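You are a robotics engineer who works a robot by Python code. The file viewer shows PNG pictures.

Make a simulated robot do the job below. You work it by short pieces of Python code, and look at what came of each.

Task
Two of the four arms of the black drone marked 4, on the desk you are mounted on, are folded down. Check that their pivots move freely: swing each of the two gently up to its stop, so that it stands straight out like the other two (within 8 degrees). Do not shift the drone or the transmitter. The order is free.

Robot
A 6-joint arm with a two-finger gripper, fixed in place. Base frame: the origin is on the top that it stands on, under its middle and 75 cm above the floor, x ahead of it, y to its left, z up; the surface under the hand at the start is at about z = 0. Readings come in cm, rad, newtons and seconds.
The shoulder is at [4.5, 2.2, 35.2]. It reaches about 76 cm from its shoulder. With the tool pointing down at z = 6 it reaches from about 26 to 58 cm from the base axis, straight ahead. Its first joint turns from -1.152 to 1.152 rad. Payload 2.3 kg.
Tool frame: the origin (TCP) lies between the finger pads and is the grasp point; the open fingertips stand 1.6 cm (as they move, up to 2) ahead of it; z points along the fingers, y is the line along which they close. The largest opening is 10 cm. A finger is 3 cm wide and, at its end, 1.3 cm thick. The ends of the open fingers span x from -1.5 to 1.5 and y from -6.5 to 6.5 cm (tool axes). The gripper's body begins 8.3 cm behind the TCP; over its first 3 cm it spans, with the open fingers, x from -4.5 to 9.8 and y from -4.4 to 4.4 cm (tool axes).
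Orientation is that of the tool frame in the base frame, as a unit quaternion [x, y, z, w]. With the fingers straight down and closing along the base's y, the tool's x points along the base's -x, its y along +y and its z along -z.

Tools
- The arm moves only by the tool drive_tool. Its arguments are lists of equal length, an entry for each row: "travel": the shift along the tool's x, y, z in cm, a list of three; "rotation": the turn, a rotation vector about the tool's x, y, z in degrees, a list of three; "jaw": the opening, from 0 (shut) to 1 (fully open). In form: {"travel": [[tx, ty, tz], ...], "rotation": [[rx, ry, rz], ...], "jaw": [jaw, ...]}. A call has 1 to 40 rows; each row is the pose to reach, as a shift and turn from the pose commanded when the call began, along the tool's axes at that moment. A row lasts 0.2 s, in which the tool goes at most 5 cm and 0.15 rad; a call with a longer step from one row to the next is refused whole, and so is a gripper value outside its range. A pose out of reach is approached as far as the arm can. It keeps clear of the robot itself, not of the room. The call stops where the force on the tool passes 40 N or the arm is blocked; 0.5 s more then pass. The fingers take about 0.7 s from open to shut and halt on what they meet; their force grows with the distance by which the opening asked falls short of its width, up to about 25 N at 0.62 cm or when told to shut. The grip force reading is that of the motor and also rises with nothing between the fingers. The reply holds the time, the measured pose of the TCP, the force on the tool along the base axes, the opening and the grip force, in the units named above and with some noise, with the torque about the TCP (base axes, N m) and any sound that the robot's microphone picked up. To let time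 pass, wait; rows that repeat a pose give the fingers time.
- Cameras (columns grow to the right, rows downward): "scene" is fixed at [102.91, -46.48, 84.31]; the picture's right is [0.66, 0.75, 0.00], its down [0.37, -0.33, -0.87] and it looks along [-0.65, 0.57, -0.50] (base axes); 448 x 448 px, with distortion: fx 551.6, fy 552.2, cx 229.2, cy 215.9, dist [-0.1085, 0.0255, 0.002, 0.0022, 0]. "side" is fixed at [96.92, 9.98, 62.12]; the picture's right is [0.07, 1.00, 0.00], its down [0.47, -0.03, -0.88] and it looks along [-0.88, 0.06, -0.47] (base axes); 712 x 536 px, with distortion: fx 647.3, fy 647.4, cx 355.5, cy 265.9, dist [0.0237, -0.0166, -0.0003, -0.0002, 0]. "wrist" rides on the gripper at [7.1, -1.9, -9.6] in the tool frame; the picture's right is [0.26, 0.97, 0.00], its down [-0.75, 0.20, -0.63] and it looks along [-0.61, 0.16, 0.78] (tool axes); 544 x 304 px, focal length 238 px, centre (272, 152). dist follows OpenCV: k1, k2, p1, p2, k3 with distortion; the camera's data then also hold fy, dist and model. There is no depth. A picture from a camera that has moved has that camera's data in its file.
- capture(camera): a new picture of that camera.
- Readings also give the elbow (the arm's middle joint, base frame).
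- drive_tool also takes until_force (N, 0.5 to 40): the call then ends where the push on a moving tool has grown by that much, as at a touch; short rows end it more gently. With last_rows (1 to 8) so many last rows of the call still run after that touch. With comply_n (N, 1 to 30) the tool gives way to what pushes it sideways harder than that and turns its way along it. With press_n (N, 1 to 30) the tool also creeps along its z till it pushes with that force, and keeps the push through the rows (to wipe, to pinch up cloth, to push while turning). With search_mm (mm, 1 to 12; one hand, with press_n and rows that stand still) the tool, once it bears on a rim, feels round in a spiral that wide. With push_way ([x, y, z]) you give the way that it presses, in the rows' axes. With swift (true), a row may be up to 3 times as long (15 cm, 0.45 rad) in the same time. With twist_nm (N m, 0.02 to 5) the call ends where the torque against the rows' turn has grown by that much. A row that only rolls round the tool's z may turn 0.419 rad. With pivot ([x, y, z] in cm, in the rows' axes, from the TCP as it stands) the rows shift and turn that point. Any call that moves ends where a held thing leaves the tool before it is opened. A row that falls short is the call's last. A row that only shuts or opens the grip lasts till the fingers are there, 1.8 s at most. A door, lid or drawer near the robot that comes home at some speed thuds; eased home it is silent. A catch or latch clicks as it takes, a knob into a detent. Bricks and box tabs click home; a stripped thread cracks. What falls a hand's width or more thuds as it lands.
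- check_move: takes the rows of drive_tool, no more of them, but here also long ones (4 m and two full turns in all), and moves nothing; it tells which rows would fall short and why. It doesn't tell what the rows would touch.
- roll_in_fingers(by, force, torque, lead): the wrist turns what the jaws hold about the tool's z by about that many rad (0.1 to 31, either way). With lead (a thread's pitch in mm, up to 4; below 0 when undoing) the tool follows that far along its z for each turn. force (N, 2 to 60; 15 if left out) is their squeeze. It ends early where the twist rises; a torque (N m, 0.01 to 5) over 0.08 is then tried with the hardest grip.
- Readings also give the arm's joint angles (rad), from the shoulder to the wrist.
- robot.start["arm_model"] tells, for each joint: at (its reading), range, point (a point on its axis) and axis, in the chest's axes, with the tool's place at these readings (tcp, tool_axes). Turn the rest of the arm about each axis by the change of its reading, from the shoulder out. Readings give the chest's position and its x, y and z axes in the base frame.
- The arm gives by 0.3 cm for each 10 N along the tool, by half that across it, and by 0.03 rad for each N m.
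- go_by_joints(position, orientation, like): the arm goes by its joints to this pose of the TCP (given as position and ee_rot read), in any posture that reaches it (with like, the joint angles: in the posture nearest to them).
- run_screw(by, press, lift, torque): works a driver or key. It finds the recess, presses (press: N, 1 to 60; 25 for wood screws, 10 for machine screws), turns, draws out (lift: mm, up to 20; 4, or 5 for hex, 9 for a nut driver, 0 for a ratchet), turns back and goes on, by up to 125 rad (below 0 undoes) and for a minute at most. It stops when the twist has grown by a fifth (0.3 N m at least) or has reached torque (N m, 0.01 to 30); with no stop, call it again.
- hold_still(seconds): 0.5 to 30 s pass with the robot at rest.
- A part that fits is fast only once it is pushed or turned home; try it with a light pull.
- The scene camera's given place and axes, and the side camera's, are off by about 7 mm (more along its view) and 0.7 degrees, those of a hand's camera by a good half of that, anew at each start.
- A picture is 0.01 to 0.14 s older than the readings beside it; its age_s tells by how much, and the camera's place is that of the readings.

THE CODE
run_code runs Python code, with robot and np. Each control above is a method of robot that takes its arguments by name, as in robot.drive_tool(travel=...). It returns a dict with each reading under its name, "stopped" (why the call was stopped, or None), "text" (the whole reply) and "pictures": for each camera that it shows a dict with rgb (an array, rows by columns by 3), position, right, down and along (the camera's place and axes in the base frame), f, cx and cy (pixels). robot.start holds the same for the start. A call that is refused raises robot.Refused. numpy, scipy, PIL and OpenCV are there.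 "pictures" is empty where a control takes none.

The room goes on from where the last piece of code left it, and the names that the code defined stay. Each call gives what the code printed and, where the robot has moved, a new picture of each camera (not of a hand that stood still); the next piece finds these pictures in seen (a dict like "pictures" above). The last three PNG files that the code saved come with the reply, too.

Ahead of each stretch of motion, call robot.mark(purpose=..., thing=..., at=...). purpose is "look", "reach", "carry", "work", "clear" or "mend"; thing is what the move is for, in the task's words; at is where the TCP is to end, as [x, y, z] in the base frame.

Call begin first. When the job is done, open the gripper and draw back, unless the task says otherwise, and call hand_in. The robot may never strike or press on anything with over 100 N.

Request:
begin()

```text
The code runs in /workdir/runs/start0.
time_s: 0.0
position: [32.75, 16.24, 46.33]
ee_rot: [0.0, 1.0, 0.001, 0.0]
wrist_force: [0.4, 0.1, -0.3]
moment: [0.01, 0.02, 0.01]
opening: 10.0
gripper_force: 0.1
joint angles: [-0.461, 0.164, 0.0, 1.367, 0.0, 1.611, 0.461]
elbow: [11.12, 5.66, 64.11]
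chest position: [-0.04, -0.03, 35.18]
chest axes: [[1.0, -0.0002, 0.0], [0.0002, 1.0, 0.0], [0.0, 0.0, 1.0]]
at 0 s; pictures: scene, wrist, side
```

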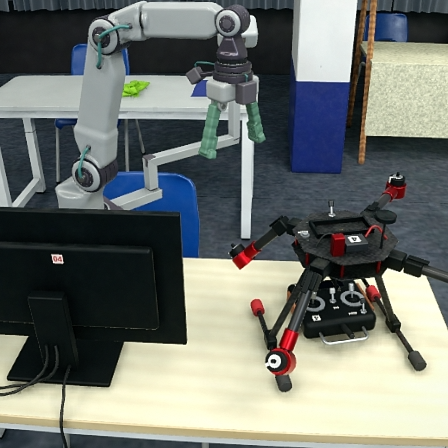

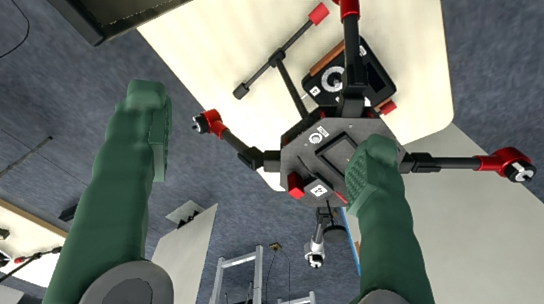

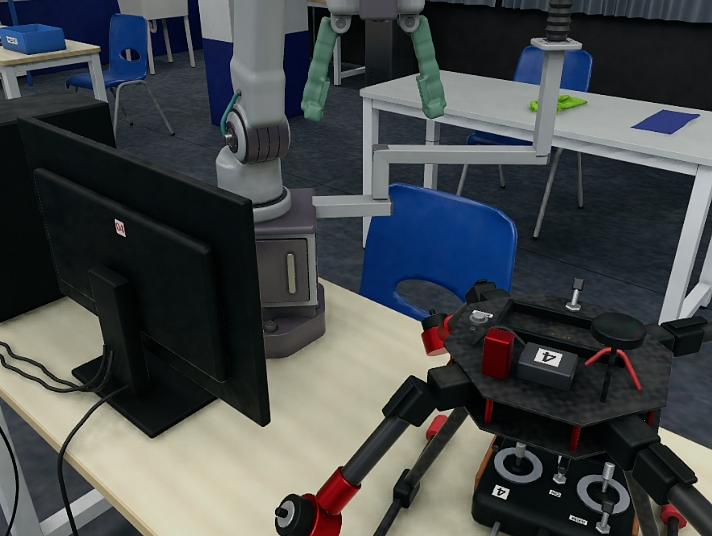

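```python
from PIL import Image
import cv2, os
print(robot.start.keys())
for k,p in robot.start['pictures'].items():
    print(k,{a:(b if a!='rgb' else b.shape) for a,b in p.items()})
print(robot.start['arm_model'])
print(robot.start['text'])
P0=robot.start['pictures']
def save(p,name,box=None,s=3):
    im=Image.fromarray(p['rgb'] if isinstance(p,dict) else p)
    if box: im=im.crop(box)
    im=im.resize((int(im.width*s),int(im.height*s)),Image.BICUBIC); im.save(name)
save(P0['scene'],'a.png',(208,160,448,410),5)
save(P0['wrist'],'b.png',(160,0,544,304),3.5)
save(P0['side'],'c.png',(252,256,712,536),3)
```

```text
dict_keys(['stopped', 'text', 'time_s', 'position', 'ee_rot', 'wrist_force', 'moment', 'opening', 'gripper_force', 'joint angles', 'elbow', 'chest position', 'chest axes', 'pictures', 'arm_model'])
scene {'position': array([102.91, -46.48,  84.31]), 'right': array([0.6621, 0.7494, 0.    ]), 'down': array([ 0.3721, -0.3287, -0.868 ]), 'along': array([-0.6505,  0.5747, -0.4965]), 'f': 551.6, 'cx': 229.2, 'cy': 215.9, 'fy': 552.2, 'dist': array([-0.1085,  0.0255,  0.002 ,  0.0022,  0.    ]), 'model': 'radial', 'age_s': 0.047, 'rgb': (448, 448, 3)}
wrist {'position': array([25.66, 14.48, 55.84]), 'right': array([-2.587e-01,  9.659e-01,  5.000e-04]), 'down': array([0.7507, 0.2008, 0.6294]), 'along': array([ 0.6078,  0.1632, -0.7771]), 'f': 237.9, 'cx': 272.0, 'cy': 152.0, 'age_s': 0.029, 'rgb': (304, 544, 3)}
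side {'position': array([96.92,  9.98, 62.12]), 'right': array([0.0663, 0.9978, 0.    ]), 'down': array([ 0.4668, -0.031 , -0.8838]), 'along': array([-0.8819,  0.0586, -0.4678]), 'f': 647.3, 'cx': 355.5, 'cy': 265.9, 'fy': 647.4, 'dist': array([ 0.0237, -0.0166, -0.0003, -0.0002,  0.    ]), 'model': 'radial', 'age_s': 0.095, 'rgb': (536, 712, 3)}
{'at': [-0.46147, 0.16493, 0.0, 1.36589, 0.00017, 1.61042, 0.46147], 'range': [[-1.11701, 1.11701], [-1.46608, 2.05949], [0.0, 0.0], [0.03491, 2.56563], [-2.86234, 2.86234], [-2.00713, 2.00713], [-3.00197, 3.00197]], 'point': [[0.0, 0.0, -11.2], [4.48, 2.23, 0.0], [5.79, 2.88, 8.79], [11.14, 5.54, 28.87], [18.01, 8.95, 31.79], [32.79, 16.31, 32.45], [32.79, 16.31, 26.15]], 'axis': [[0.0, 0.0, -1.0], [-0.4452, 0.8954, 0.0], [0.0, 0.0, 0.0], [-0.4452, 0.8954, 0.0], [0.8947, 0.4449, 0.04], [-0.4452, 0.8954, 0.0002], [0.0003, 0.0004, -1.0]], 'slides': [False, False, False, False, False, False, False], 'tcp': [32.8, 16.31, 11.15], 'tool_axes': [[-1.0, 0.0001, -0.0003], [0.0001, 1.0, 0.0004], [0.0003, 0.0004, -1.0]]}
time_s: 0.0
position: [32.75, 16.24, 46.33]
ee_rot: [0.0, 1.0, 0.001, 0.0]
wrist_force: [0.4, 0.1, -0.3]
moment: [0.01, 0.02, 0.01]
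opening: 10.0
gripper_force: 0.1
joint angles: [-0.461, 0.164, 0.0, 1.367, 0.0, 1.611, 0.461]
elbow: [11.12, 5.66, 64.11]
chest position: [-0.04, -0.03, 35.18]
chest axes: [[1.0, -0.0002, 0.0], [0.0002, 1.0, 0.0], [0.0, 0.0, 1.0]]
at 0 s; pictures: a.png, b.png, c.png
```

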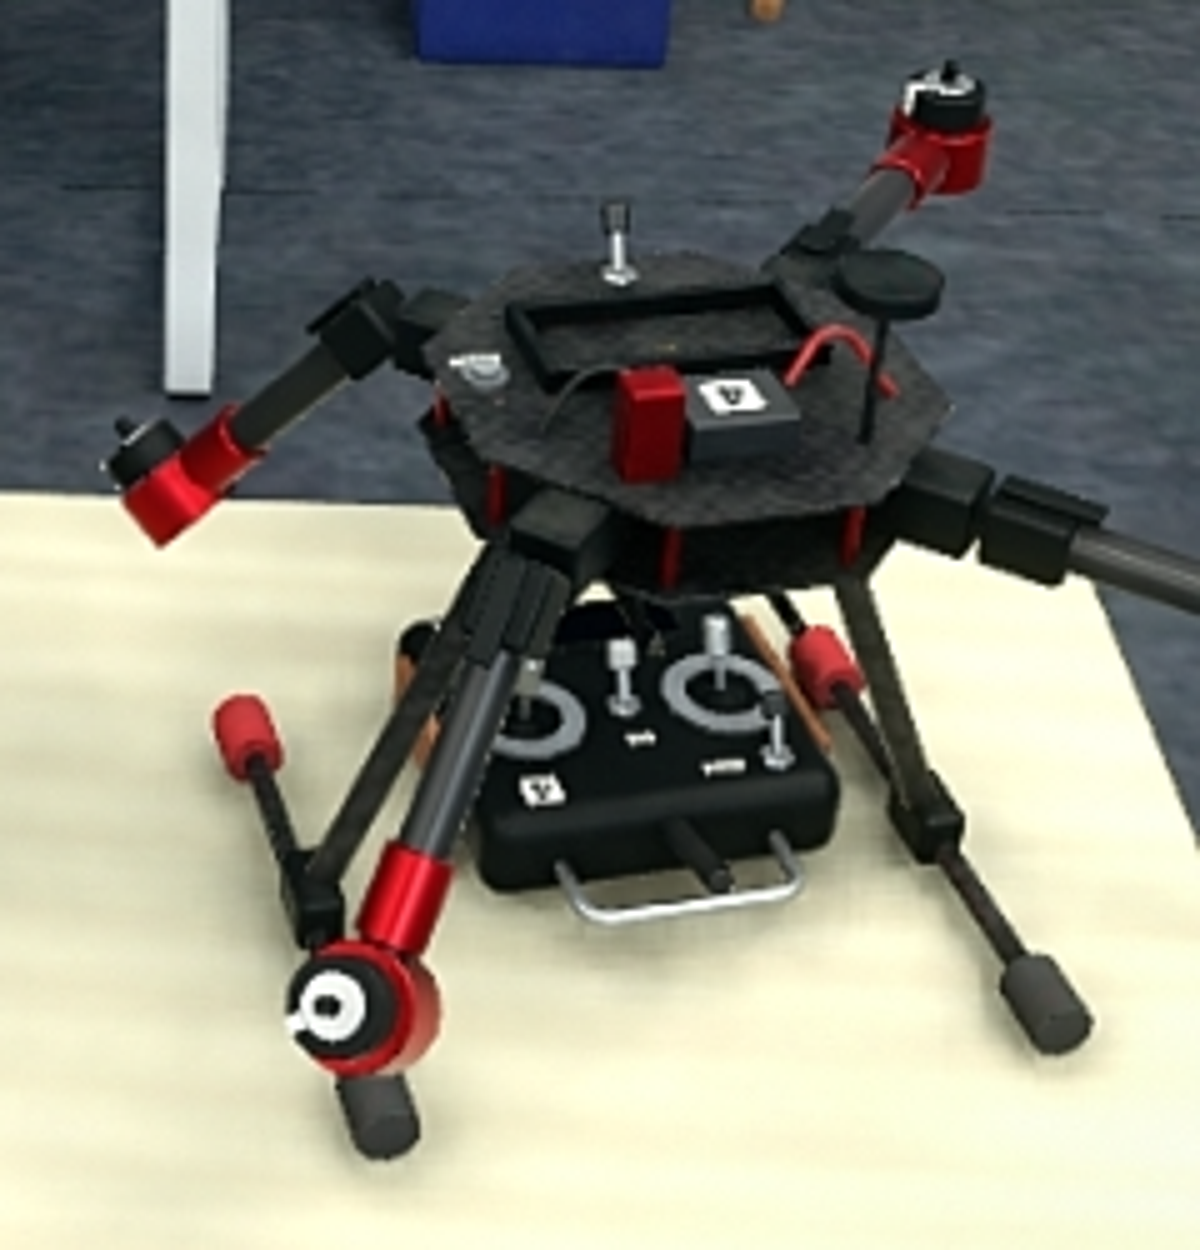

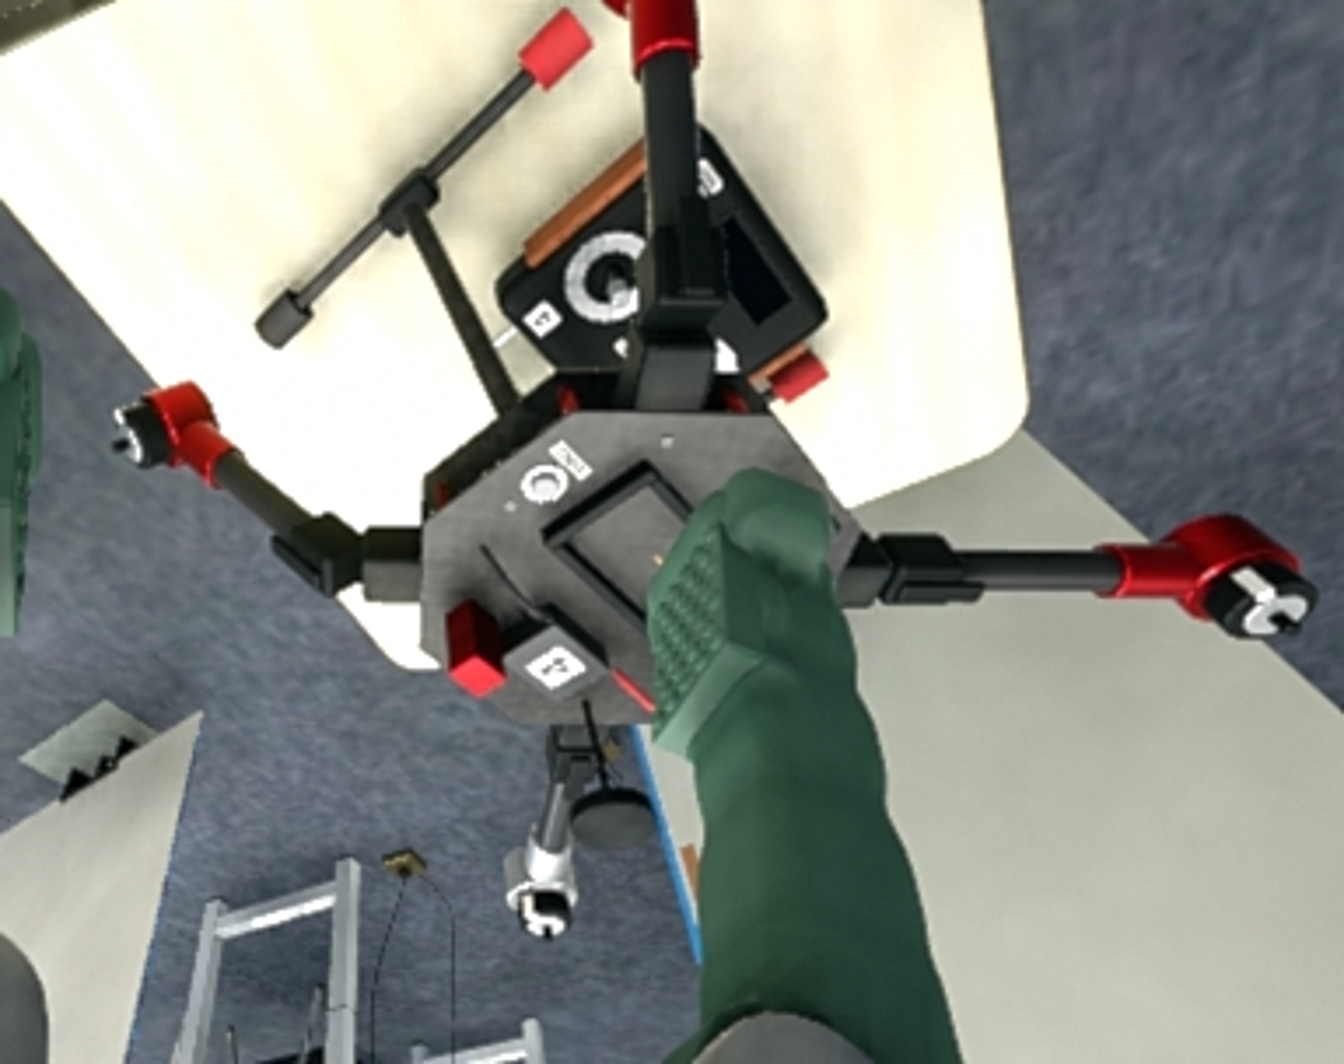

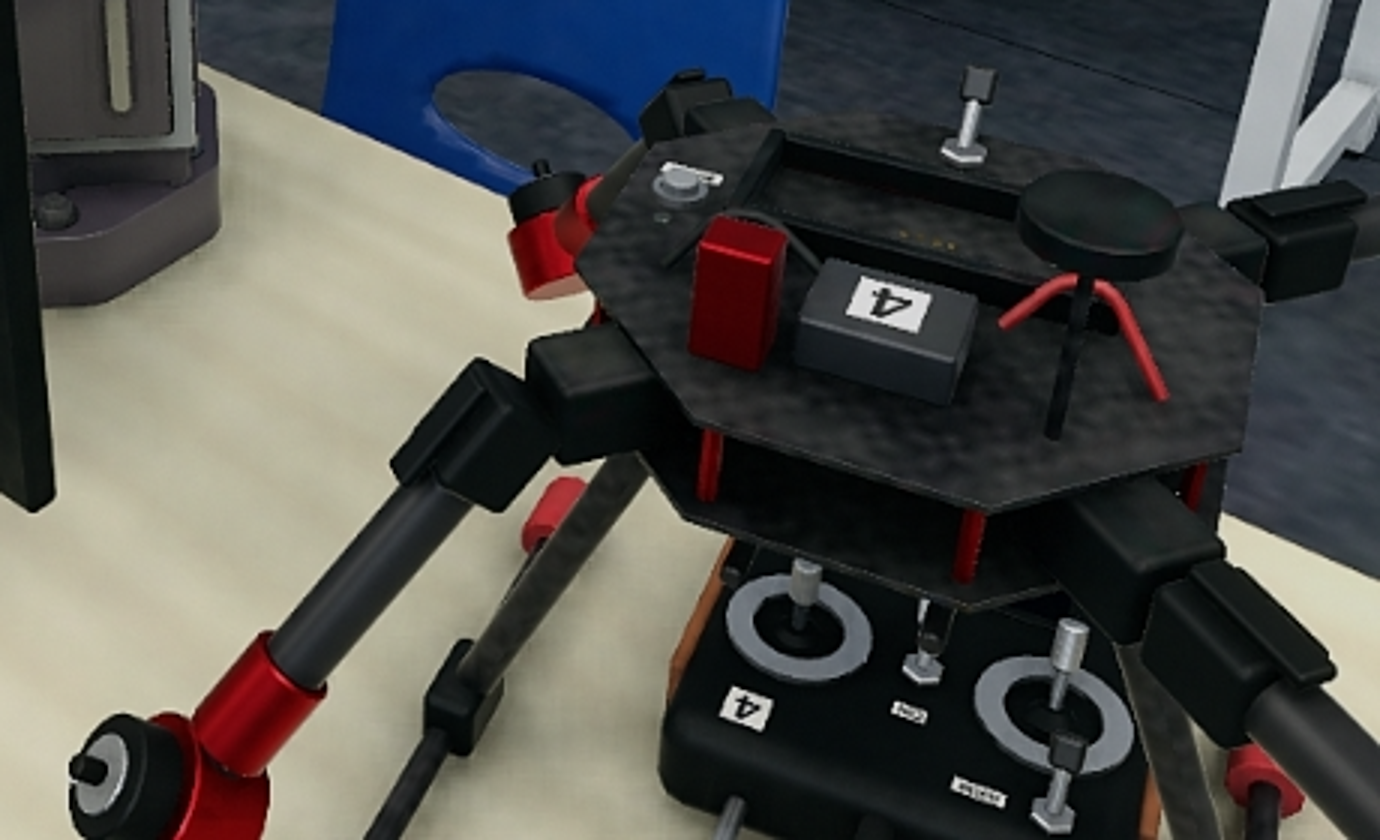

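```python
from PIL import ImageDraw
def avg(cam,n=6):
    ps=[robot.capture(camera=cam)['pictures'][cam] for _ in range(n)]
    p=dict(ps[-1]); p['rgb']=np.mean([q['rgb'].astype(float) for q in ps],0).round().astype(np.uint8); return p
A={c:avg(c) for c in ['scene','side','wrist']}
def grid(p,box,s,name,gamma=0.6,step=10,pts=None,lines=None):
    rgb=p['rgb']
    im=Image.fromarray((255*(rgb/255.)**gamma).astype(np.uint8)).crop(box)
    im=im.resize((int(im.width*s),int(im.height*s)),Image.BICUBIC)
    d=ImageDraw.Draw(im)
    f=lambda u,v:((u-box[0]+.5)*s,(v-box[1]+.5)*s)
    if step:
        for u in range((box[0]//step+1)*step,box[2],step):
            x,_=f(u,0); d.line([(x,0),(x,8)],fill=(255,255,0)); d.text((x+2,8),str(u),fill=(255,255,0))
            for v in range((box[1]//step+1)*step,box[3],step):
                _,y=f(u,v); d.ellipse([x-1,y-1,x+1,y+1],fill=(0,255,255))
        for v in range((box[1]//step+1)*step,box[3],step):
            _,y=f(0,v); d.line([(0,y),(8,y)],fill=(255,255,0)); d.text((10,y-5),str(v),fill=(255,255,0))
    if pts is not None:
        for q in pts:
            x,y=f(*q); d.ellipse([x-3,y-3,x+3,y+3],outline=(0,255,0))
    if lines is not None:
        for L in lines:
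            d.line([f(*q) for q in L],fill=(0,255,0))
    im.save(name)
grid(A['scene'],(220,190,350,400),7,'a.png')
grid(A['wrist'],(180,0,420,220),5.5,'b.png')
grid(A['side'],(260,270,560,536),4.5,'c.png')
```

```text
at 0 s; pictures: a.png, b.png, c.png
```

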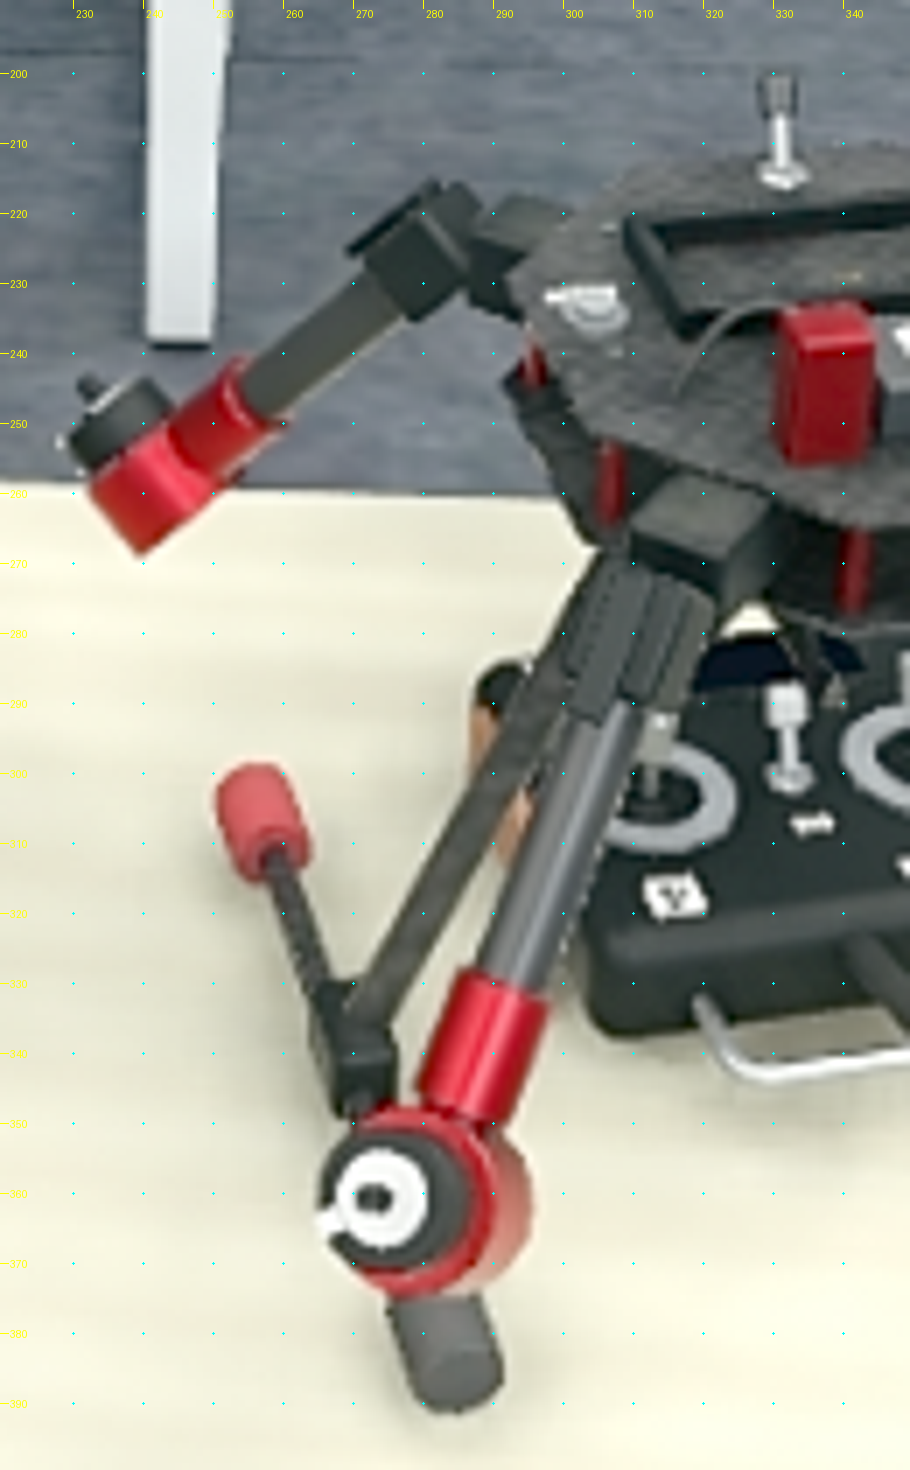

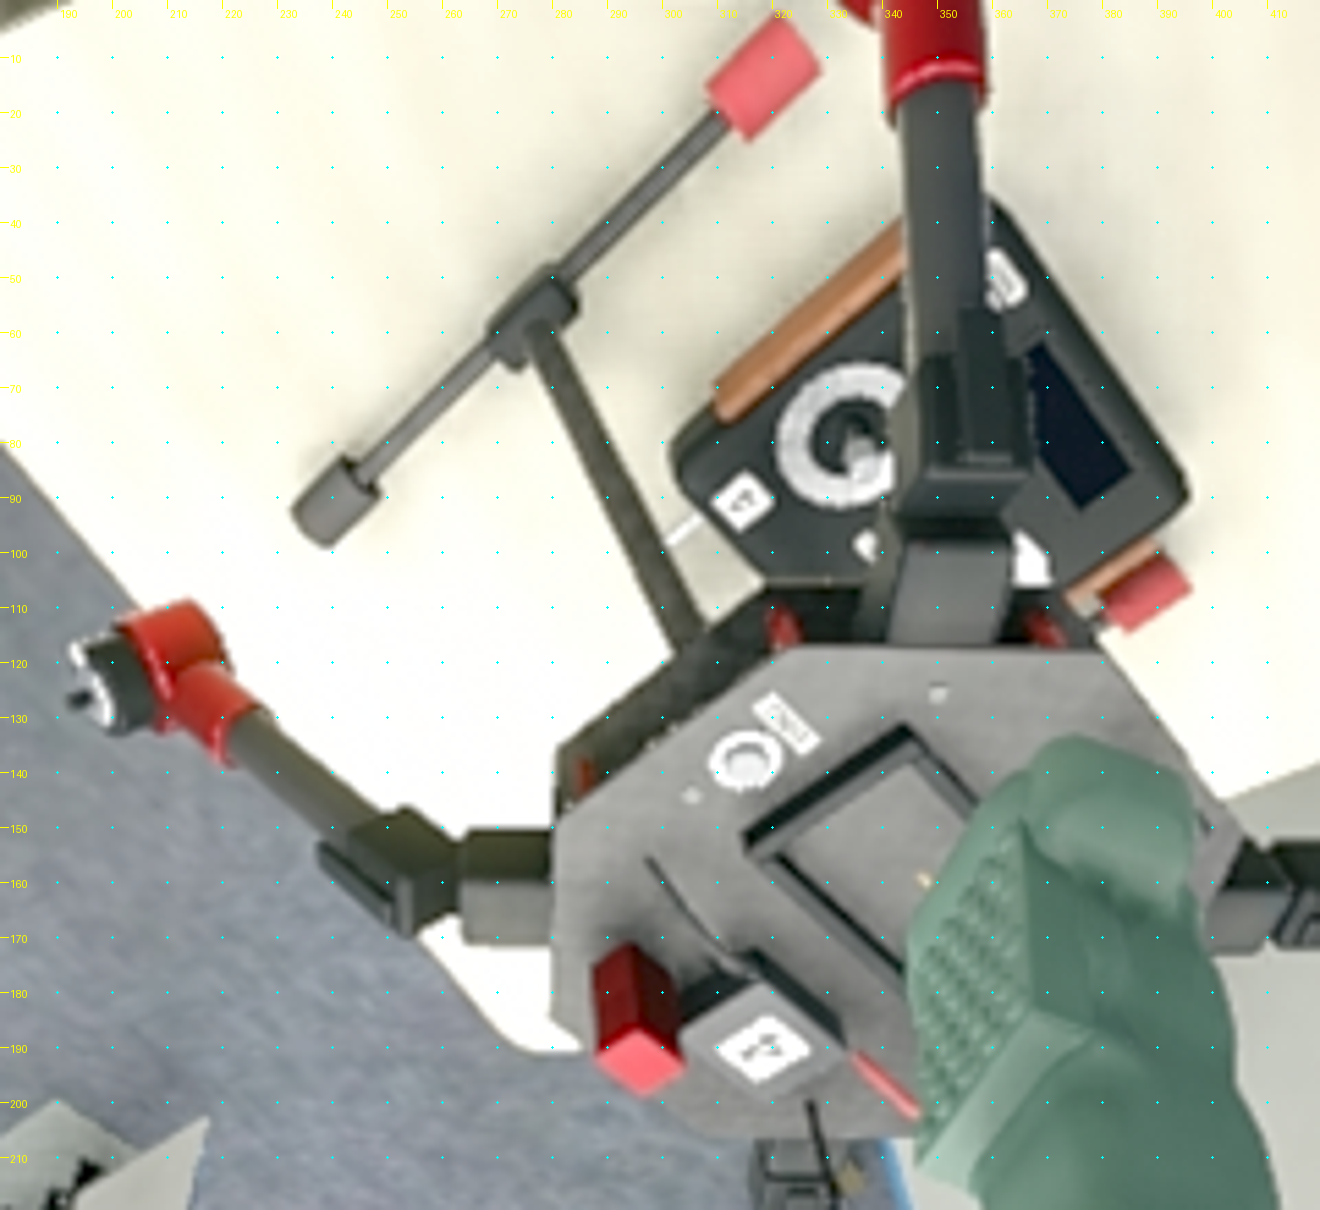

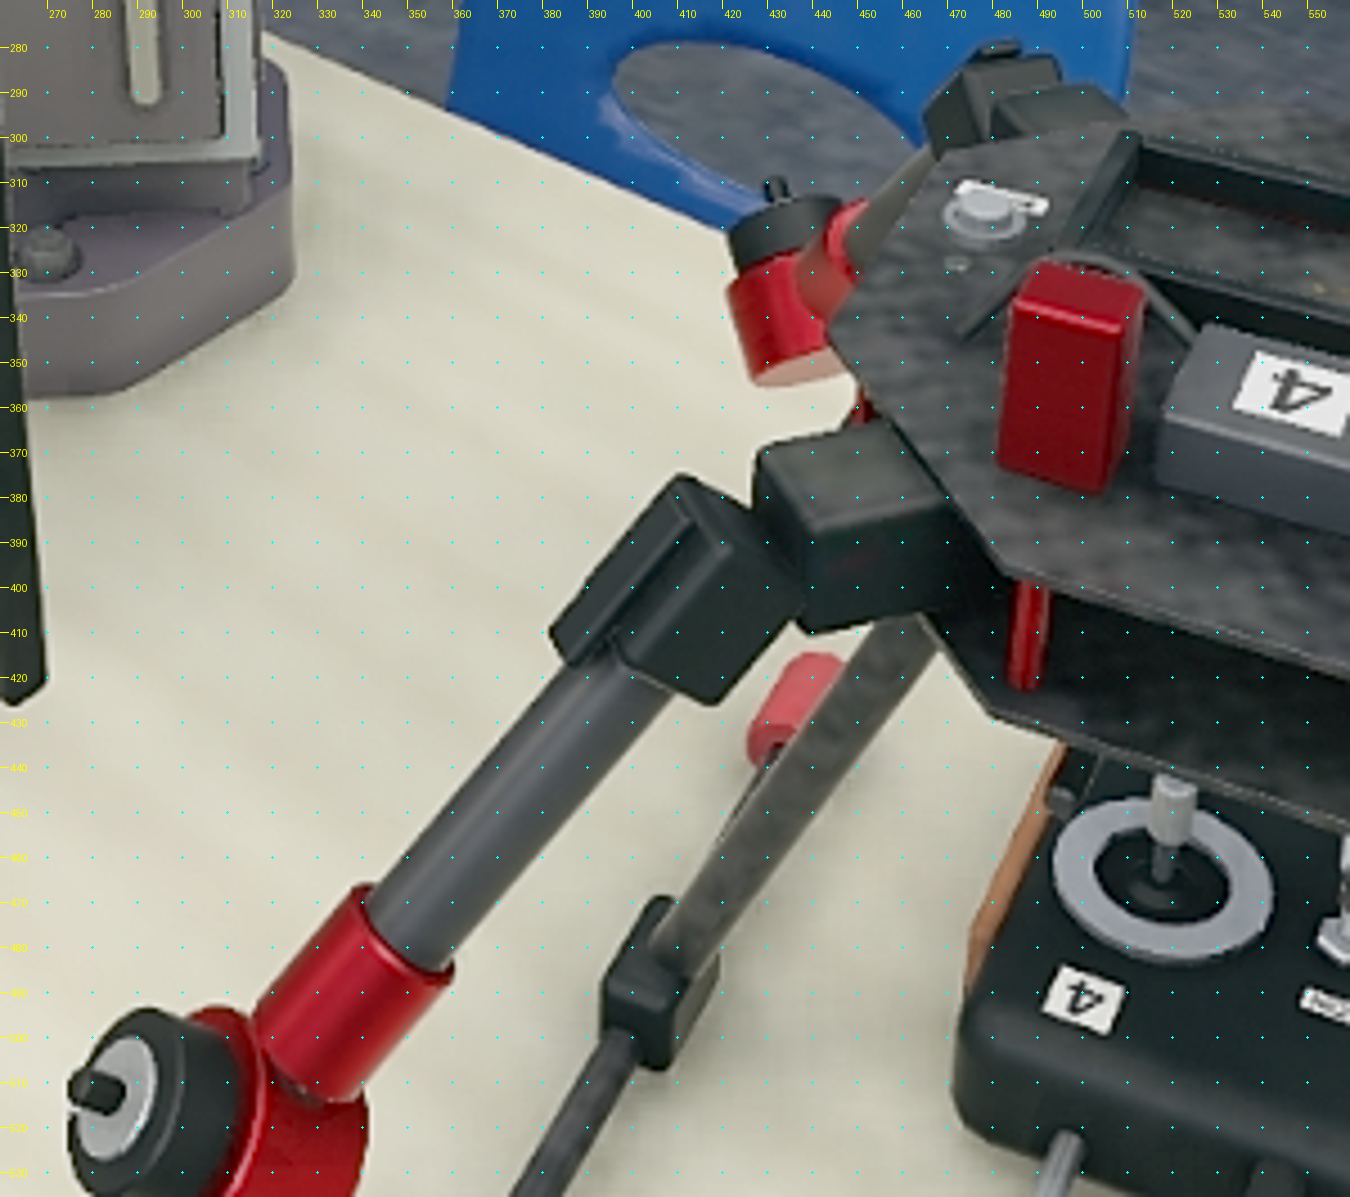

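```python
grid(A['scene'],(290,165,448,380),7,'a.png')
grid(A['wrist'],(280,120,544,280),5.5,'b.png')
grid(A['side'],(480,260,712,536),5,'c.png')
```

```text
at 0 s; pictures: a.png, b.png, c.png
```

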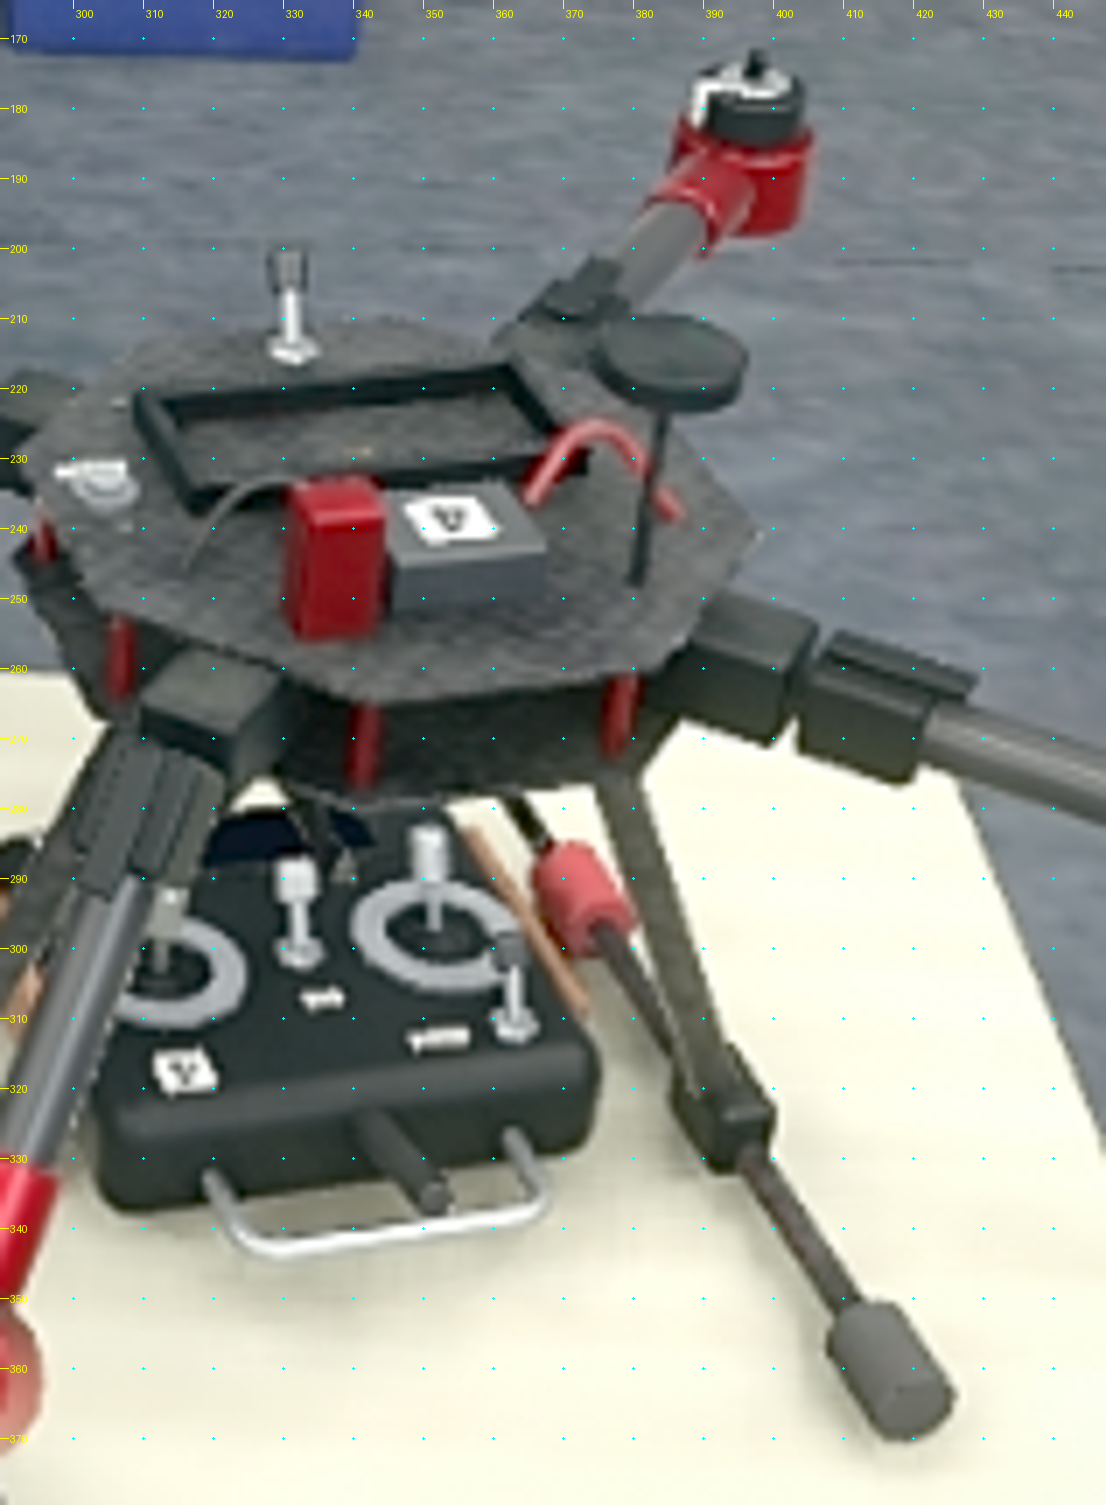

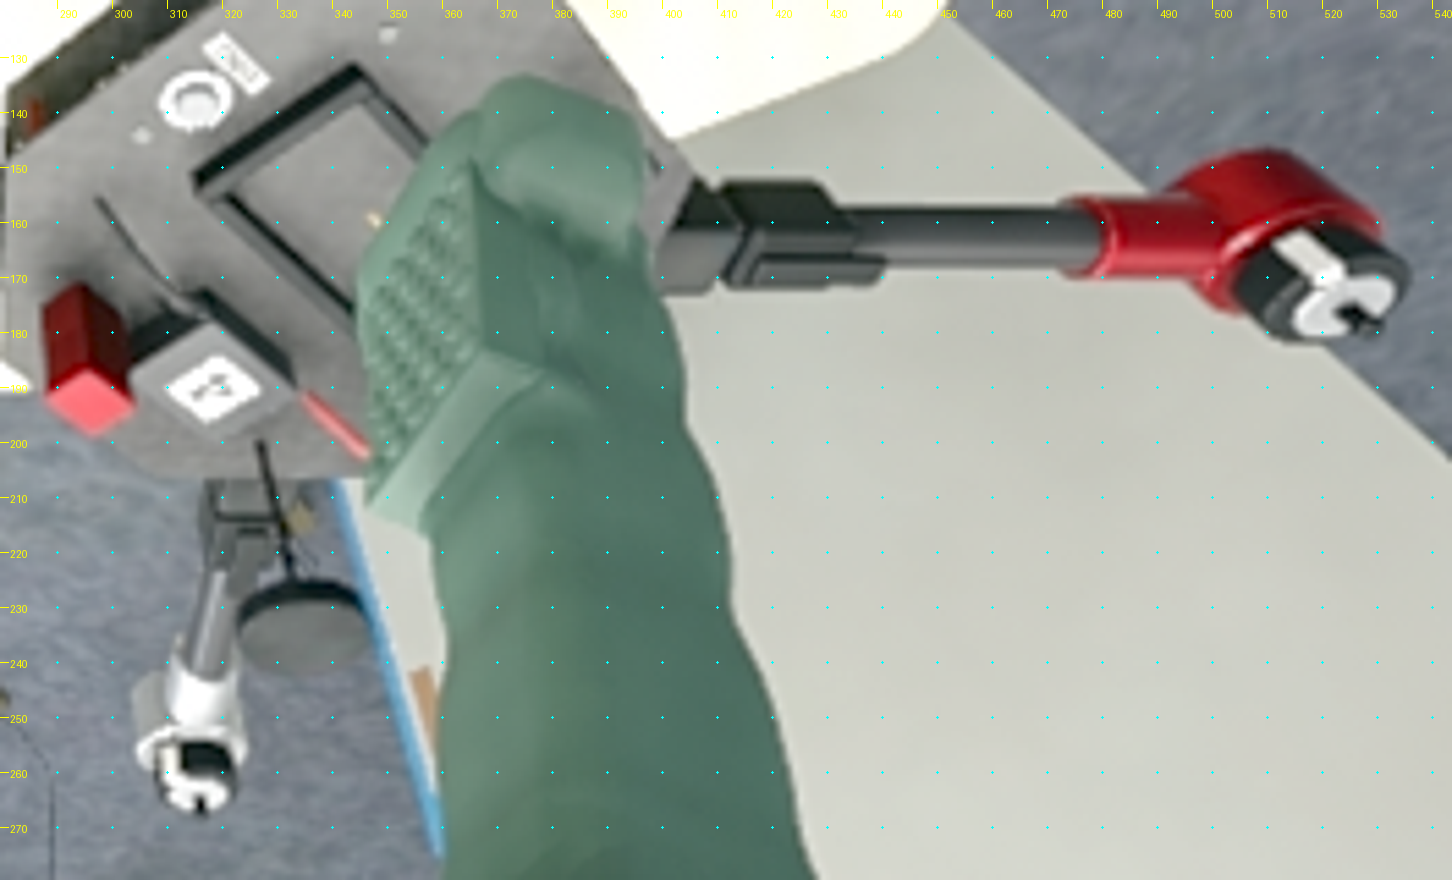

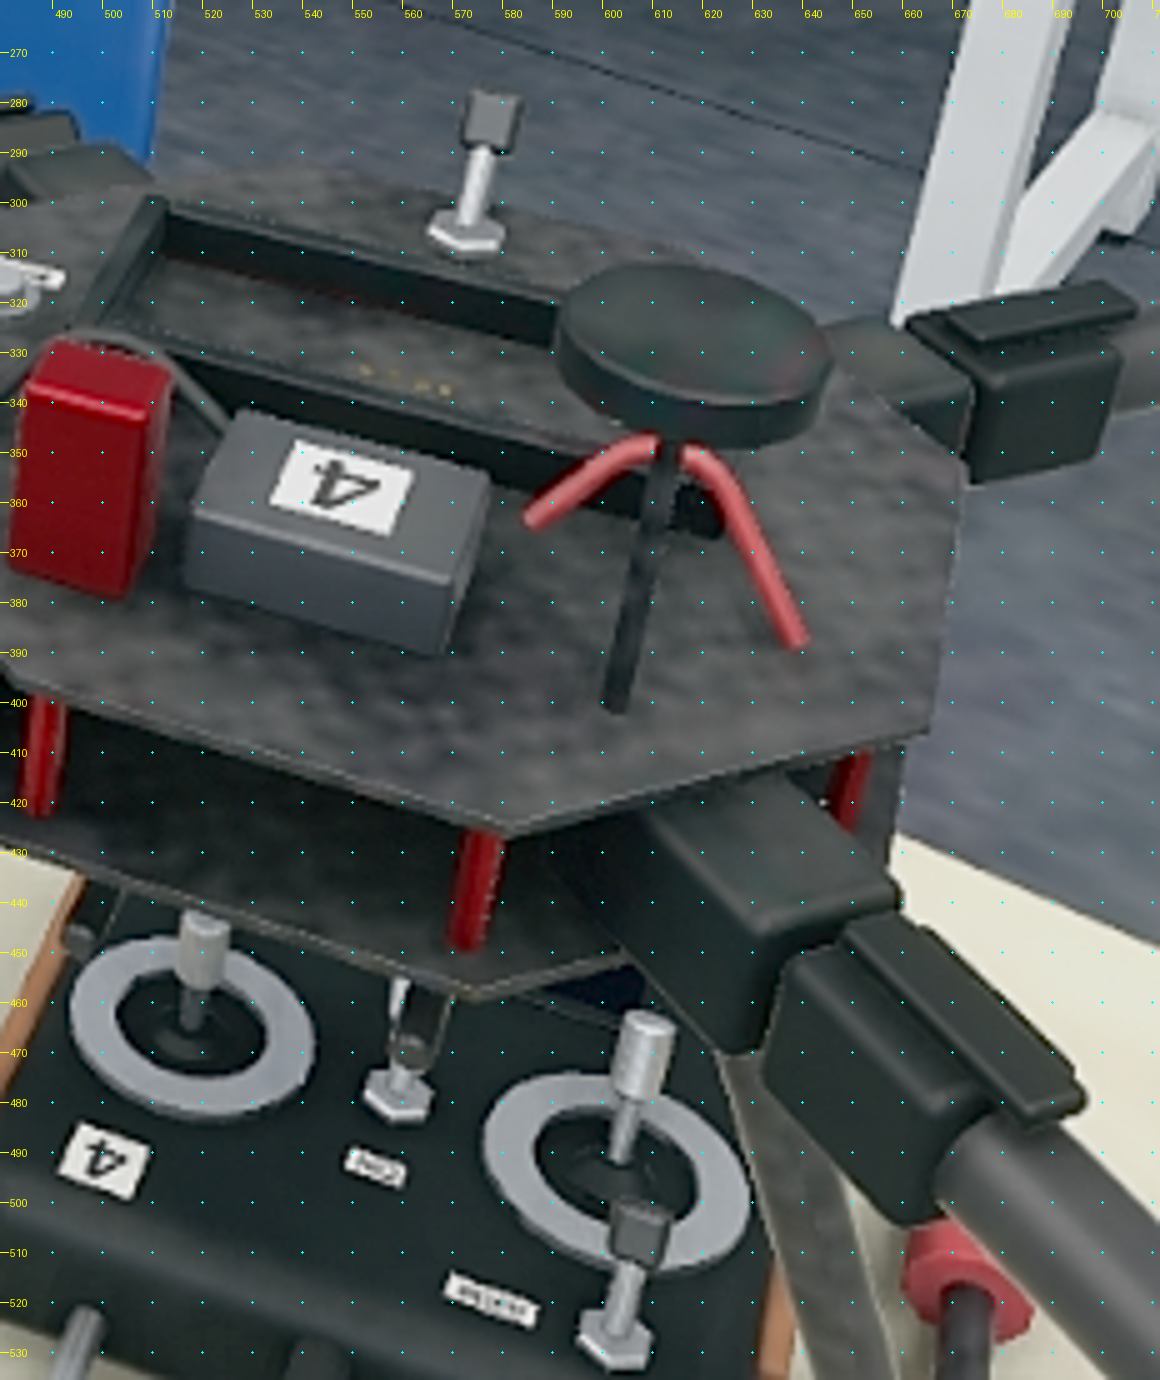

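```python
from scipy.spatial.transform import Rotation as Rot
from scipy.optimize import least_squares
np.set_printoptions(precision=2,suppress=True,linewidth=150)
def camR(p): return np.array([p['right'],p['down'],p['along']],float)
def proj(p,X,dc=None):
    R=camR(p); c=np.array(p['position'],float)
    if dc is not None:
        c=c+R.T@dc[:3]; R=Rot.from_rotvec(dc[3:]).as_matrix()@R
    Y=(np.atleast_2d(X)-c)@R.T; x=Y[:,0]/Y[:,2]; y=Y[:,1]/Y[:,2]
    if 'dist' in p:
        k1,k2,p1,p2,k3=p['dist']; r2=x*x+y*y; k=1+k1*r2+k2*r2*r2+k3*r2**3
        x,y=x*k+2*p1*x*y+p2*(r2+2*x*x), y*k+p1*(r2+2*y*y)+2*p2*x*y
    return np.c_[p['f']*x+p['cx'],p.get('fy',p['f'])*y+p['cy']]
obs={
'lab':dict(scene=(354,238.7),wrist=(318.3,190.3),side=(548,357)),
'btn':dict(scene=(304.3,233.3),wrist=(314.7,138.5),side=(478.5,315.5)),
'led':dict(scene=(307,239.7),wrist=(305.5,144.3),side=(472.3,328)),
'redbox':dict(scene=(337.5,235.5),wrist=(296,192.7),side=(499.5,335)),
'txlab':dict(scene=(316,317.5),wrist=(314.3,90.8),side=(500.3,491.7)),
'Btip':dict(scene=(272.5,360.7),wrist=(192.5,126.8),side=(277,511)),
'Atip':dict(scene=(231.5,243.8),side=(431.5,309.5)),
'Ctip':dict(scene=(397.3,172),wrist=(528,178.5)),
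'gps':dict(scene=(385.5,214.5),wrist=(334.5,235),side=(618.5,326)),
'sw':dict(scene=(330.5,200.5),side=(578.5,279)),
'Bsl':dict(scene=(292.5,330.5),wrist=(223.5,133),side=(349,477)),
'Asl':dict(scene=(256.5,246.5),wrist=(350,17),side=(452,322)),
'Csl':dict(scene=(387,196),wrist=(476,162.7)),
'footRL':dict(scene=(257,307),wrist=(318.3,13.7),side=(436,427.5)),
'footGL':dict(scene=(283,381),wrist=(240.5,91)),
'footRR':dict(scene=(373,293),wrist=(388,107),side=(673,515)),
'gpsfoot':dict(scene=(380.3,248),wrist=(327,199.7),side=(603,401.5)),
'cable':dict(scene=(316.3,246),wrist=(297.3,155.7),side=(473.3,344)),
}
def tri(o,cams,dcs=None):
    f=lambda X:np.concatenate([proj(cams[c],X,None if dcs is None else dcs.get(c))[0]-np.array(uv) for c,uv in o.items()])
    r=least_squares(f,[50,20,15]); return r.x,r.fun
X0={}
for k,o in obs.items():
    X0[k],e=tri(o,A); print(k,X0[k],e)
names=list(obs); cn=['scene','side','wrist']
def res(v):
    dcs={c:v[6*i:6*i+6] for i,c in enumerate(cn)}; Xs=v[18:].reshape(-1,3); r=[]
    for k,X in zip(names,Xs):
        for c,uv in obs[k].items(): r+=list((proj(A[c],X,dcs[c])[0]-uv)/0.7)
    for c in cn:
        s=0.55 if c=='wrist' else 1
        r+=list(dcs[c][:3]/(np.array([.4,.4,.7])*s))+list(dcs[c][3:]/(np.radians(.45)*s))
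    return np.array(r)
sol=least_squares(res,np.r_[np.zeros(18),np.concatenate([X0[k] for k in names])])
DC={c:sol.x[6*i:6*i+6] for i,c in enumerate(cn)}
for c in cn: print(c,DC[c][:3],np.degrees(DC[c][3:]))
X1={}
for k,o in obs.items():
    X1[k],e=tri(o,A,DC); print(k,X1[k],e)
```

```text
lab [52.48 29.55 29.08] [-0.12 -0.62 -0.56 -0.31  0.24  0.12]
btn [43.55 25.7  27.79] [ 0.22 -0.83 -0.   -0.12 -0.19  0.35]
led [45.11 24.79 27.41] [ 0.3  -0.77 -0.65 -0.48  0.23  0.15]
redbox [51.81 25.28 31.12] [ 0.42 -0.08 -0.44 -0.44  0.13 -0.17]
txlab [45.42 29.71  5.42] [ 0.09 -0.88  0.12 -0.13 -0.25  0.43]
Btip [55.21  5.68 15.25] [-0.03 -0.51 -0.49 -0.2   0.14  0.27]
Atip [22.42 25.32 15.41] [-0.09 -0.9  -0.13  0.51]
Ctip [41.32 60.88 29.12] [-0.18  0.4   0.14  0.21]
gps [56.25 33.03 34.58] [-0.27 -0.28 -0.2  -0.02  0.12  0.1 ]
sw [41.08 36.33 30.19] [-0.   -0.16 -0.02  0.08]
Bsl [53.63 12.24 17.31] [-0.21 -0.73  0.39  0.07 -0.26  0.36]
Asl [28.95 26.77 17.48] [-0.79 -1.92 -0.59 -0.1   0.48  0.93]
Csl [42.82 55.38 25.27] [-0.1   0.17  0.07  0.11]
footRL [31.33 25.22  2.39] [-0.61 -1.42 -1.09 -0.32  0.7   0.68]
footGL [51.45 13.41  1.79] [ 0.6  -0.17 -0.48 -0.54]
footRR [46.25 50.31  1.4 ] [-0.26  1.17 -1.27 -0.54  0.85 -0.85]
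gpsfoot [56.31 33.12 27.22] [ 0.07 -0.27 -0.47 -0.36  0.17 -0.04]
cable [47.66 24.34 27.32] [-0.54 -0.52 -0.83 -0.18  0.59  0.16]
scene [ 0.13 -0.12 -0.07] [ 0.07  0.   -0.19]
side [-0.11 -0.03 -0.02] [ 0.28 -0.2   0.2 ]
wrist [-0.   -0.04  0.07] [-0.12 -0.07 -0.03]
lab [52.54 29.7  28.87] [-0.17 -0.29 -0.21 -0.06  0.11  0.09]
btn [43.6  25.85 27.54] [ 0.19 -0.22  0.37  0.11 -0.35  0.17]
led [45.17 24.94 27.16] [ 0.28 -0.17 -0.26 -0.25  0.07 -0.04]
redbox [51.88 25.4  30.91] [ 0.31  0.39 -0.11 -0.19  0.04 -0.26]
txlab [45.44 30.    4.97] [ 0.55 -0.32  0.73  0.02 -0.6   0.19]
Btip [55.27  5.81 14.91] [ 0.31  0.46  0.13 -0.06 -0.07 -0.27]
Atip [22.26 25.63 14.94] [-0.01 -0.08 -0.01  0.04]
Ctip [41.36 61.21 28.85] [-0.18  0.39  0.13  0.2 ]
gps [56.32 33.16 34.41] [-0.49 -0.14  0.1   0.31  0.04  0.21]
sw [41.14 36.52 29.98] [ 0.    0.13  0.02 -0.06]
Bsl [53.68 12.38 17.  ] [ 0.06  0.09  0.96  0.23 -0.47 -0.05]
Asl [28.91 26.99 17.09] [-0.76 -1.08 -0.08  0.15  0.13  0.62]
Csl [42.86 55.66 25.  ] [-0.14  0.24  0.1   0.15]
footRL [31.26 25.5   1.86] [-0.27 -0.57 -0.38 -0.1   0.25  0.28]
footGL [51.4  13.49  1.58] [ 0.46 -0.13 -0.37 -0.42]
footRR [46.27 50.79  0.91] [ 0.33  1.31 -0.67 -0.38  0.45 -0.81]
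gpsfoot [56.37 33.3  27.02] [ 0.08 -0.1  -0.07 -0.09  0.    0.  ]
cable [47.72 24.49 27.08] [-0.54  0.06 -0.43  0.04  0.43 -0.01]
at 0 s; pictures: none, as the robot has not moved
```

```python
Z=np.array([0,0,1.])
# params cx,cy,psi(A),rh,zh,Lm,Ls,Ht,thA,thB
def armframe(m,k,th=None):
    i='ABDC'.index(k); a=m[2]+i*np.pi/2
    d=np.array([np.cos(a),np.sin(a),0]); H=np.array([m[0],m[1],m[4]])+m[3]*d
    if th is None: th={'A':m[8],'B':m[9]}.get(k,0)
    u=d*np.cos(th)-Z*np.sin(th); n=d*np.sin(th)+Z*np.cos(th); s=np.cross(Z,d)
    return H,u,n,s
mo={k:obs[k] for k in ['Atip','Btip','Ctip','Asl','Bsl','Csl']}
mo['Dtip']=dict(wrist=(316,267)); mo['Dsl']=dict(wrist=(316.7,240.5))
def mpt(m,k):
    H,u,n,s=armframe(m,k[0]); return H+u*m[5]+n*m[7] if k[1:]=='tip' else H+u*m[6]
def r2(m): return np.concatenate([proj(A[c],mpt(m,k),DC[c])[0]-uv for k,o in mo.items() for c,uv in o.items()])
s2=least_squares(r2,[48,32,np.radians(194),11,25,18,12,4,.7,.7]); M=s2.x
print(M,np.degrees(M[[2,8,9]])); print(s2.fun)
J=s2.jac; print(np.sqrt(np.diag(np.linalg.inv(J.T@J)))*0.6)
def wire(m,ths={}):
    L=[]
    for k in 'ABCD':
        H,u,n,s=armframe(m,k,ths.get(k))
        L+=[[H,H+u*m[5],H+u*m[5]+n*m[7]],[H-2*s,H+2*s]]
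        L.append([H+u*m[6]+1.35*(n*np.cos(t)+s*np.sin(t)) for t in np.linspace(0,2*np.pi,17)])
        L.append([H+u*8+1.1*(n*np.cos(t)+s*np.sin(t)) for t in np.linspace(0,2*np.pi,17)])
    return L
def ov(p,dc,box,s,name,L,**kw): grid(p,box,s,name,lines=[proj(p,np.array(l),dc) for l in L],**kw)
W=wire(M)
ov(A['scene'],DC['scene'],(220,165,448,400),6,'a.png',W,step=0)
ov(A['wrist'],DC['wrist'],(180,0,544,280),4,'b.png',W,step=0)
ov(A['side'],DC['side'],(260,270,712,536),3.3,'c.png',W,step=0)
for k in 'AB': print(k,armframe(M,k))
```

```text
[48.71 32.06  3.39 13.28 25.21 16.77 10.84  3.71  0.85  0.86] [194.09  48.76  49.29]
[-0.13  0.06 -1.03 -0.01  0.57  0.4   0.31  0.11  0.36 -0.12 -0.02  0.24  0.11  0.64 -0.49 -1.13  0.49  0.25  0.83  0.78 -0.24  0.23  0.66  0.09
 -1.15 -0.08 -0.61 -0.3  -0.02  0.64  0.04  0.11  0.37 -1.27]
[0.03 0.04 0.   0.49 0.11 0.5  0.4  0.14 0.03 0.03]
A (array([35.84, 28.83, 25.21]), array([-0.64, -0.16, -0.75]), array([-0.73, -0.18,  0.66]), array([ 0.24, -0.97,  0.  ]))
B (array([51.95, 19.18, 25.21]), array([ 0.16, -0.63, -0.76]), array([ 0.18, -0.74,  0.65]), array([ 0.97,  0.24, -0.  ]))
at 0 s; pictures: a.png, b.png, c.png
```

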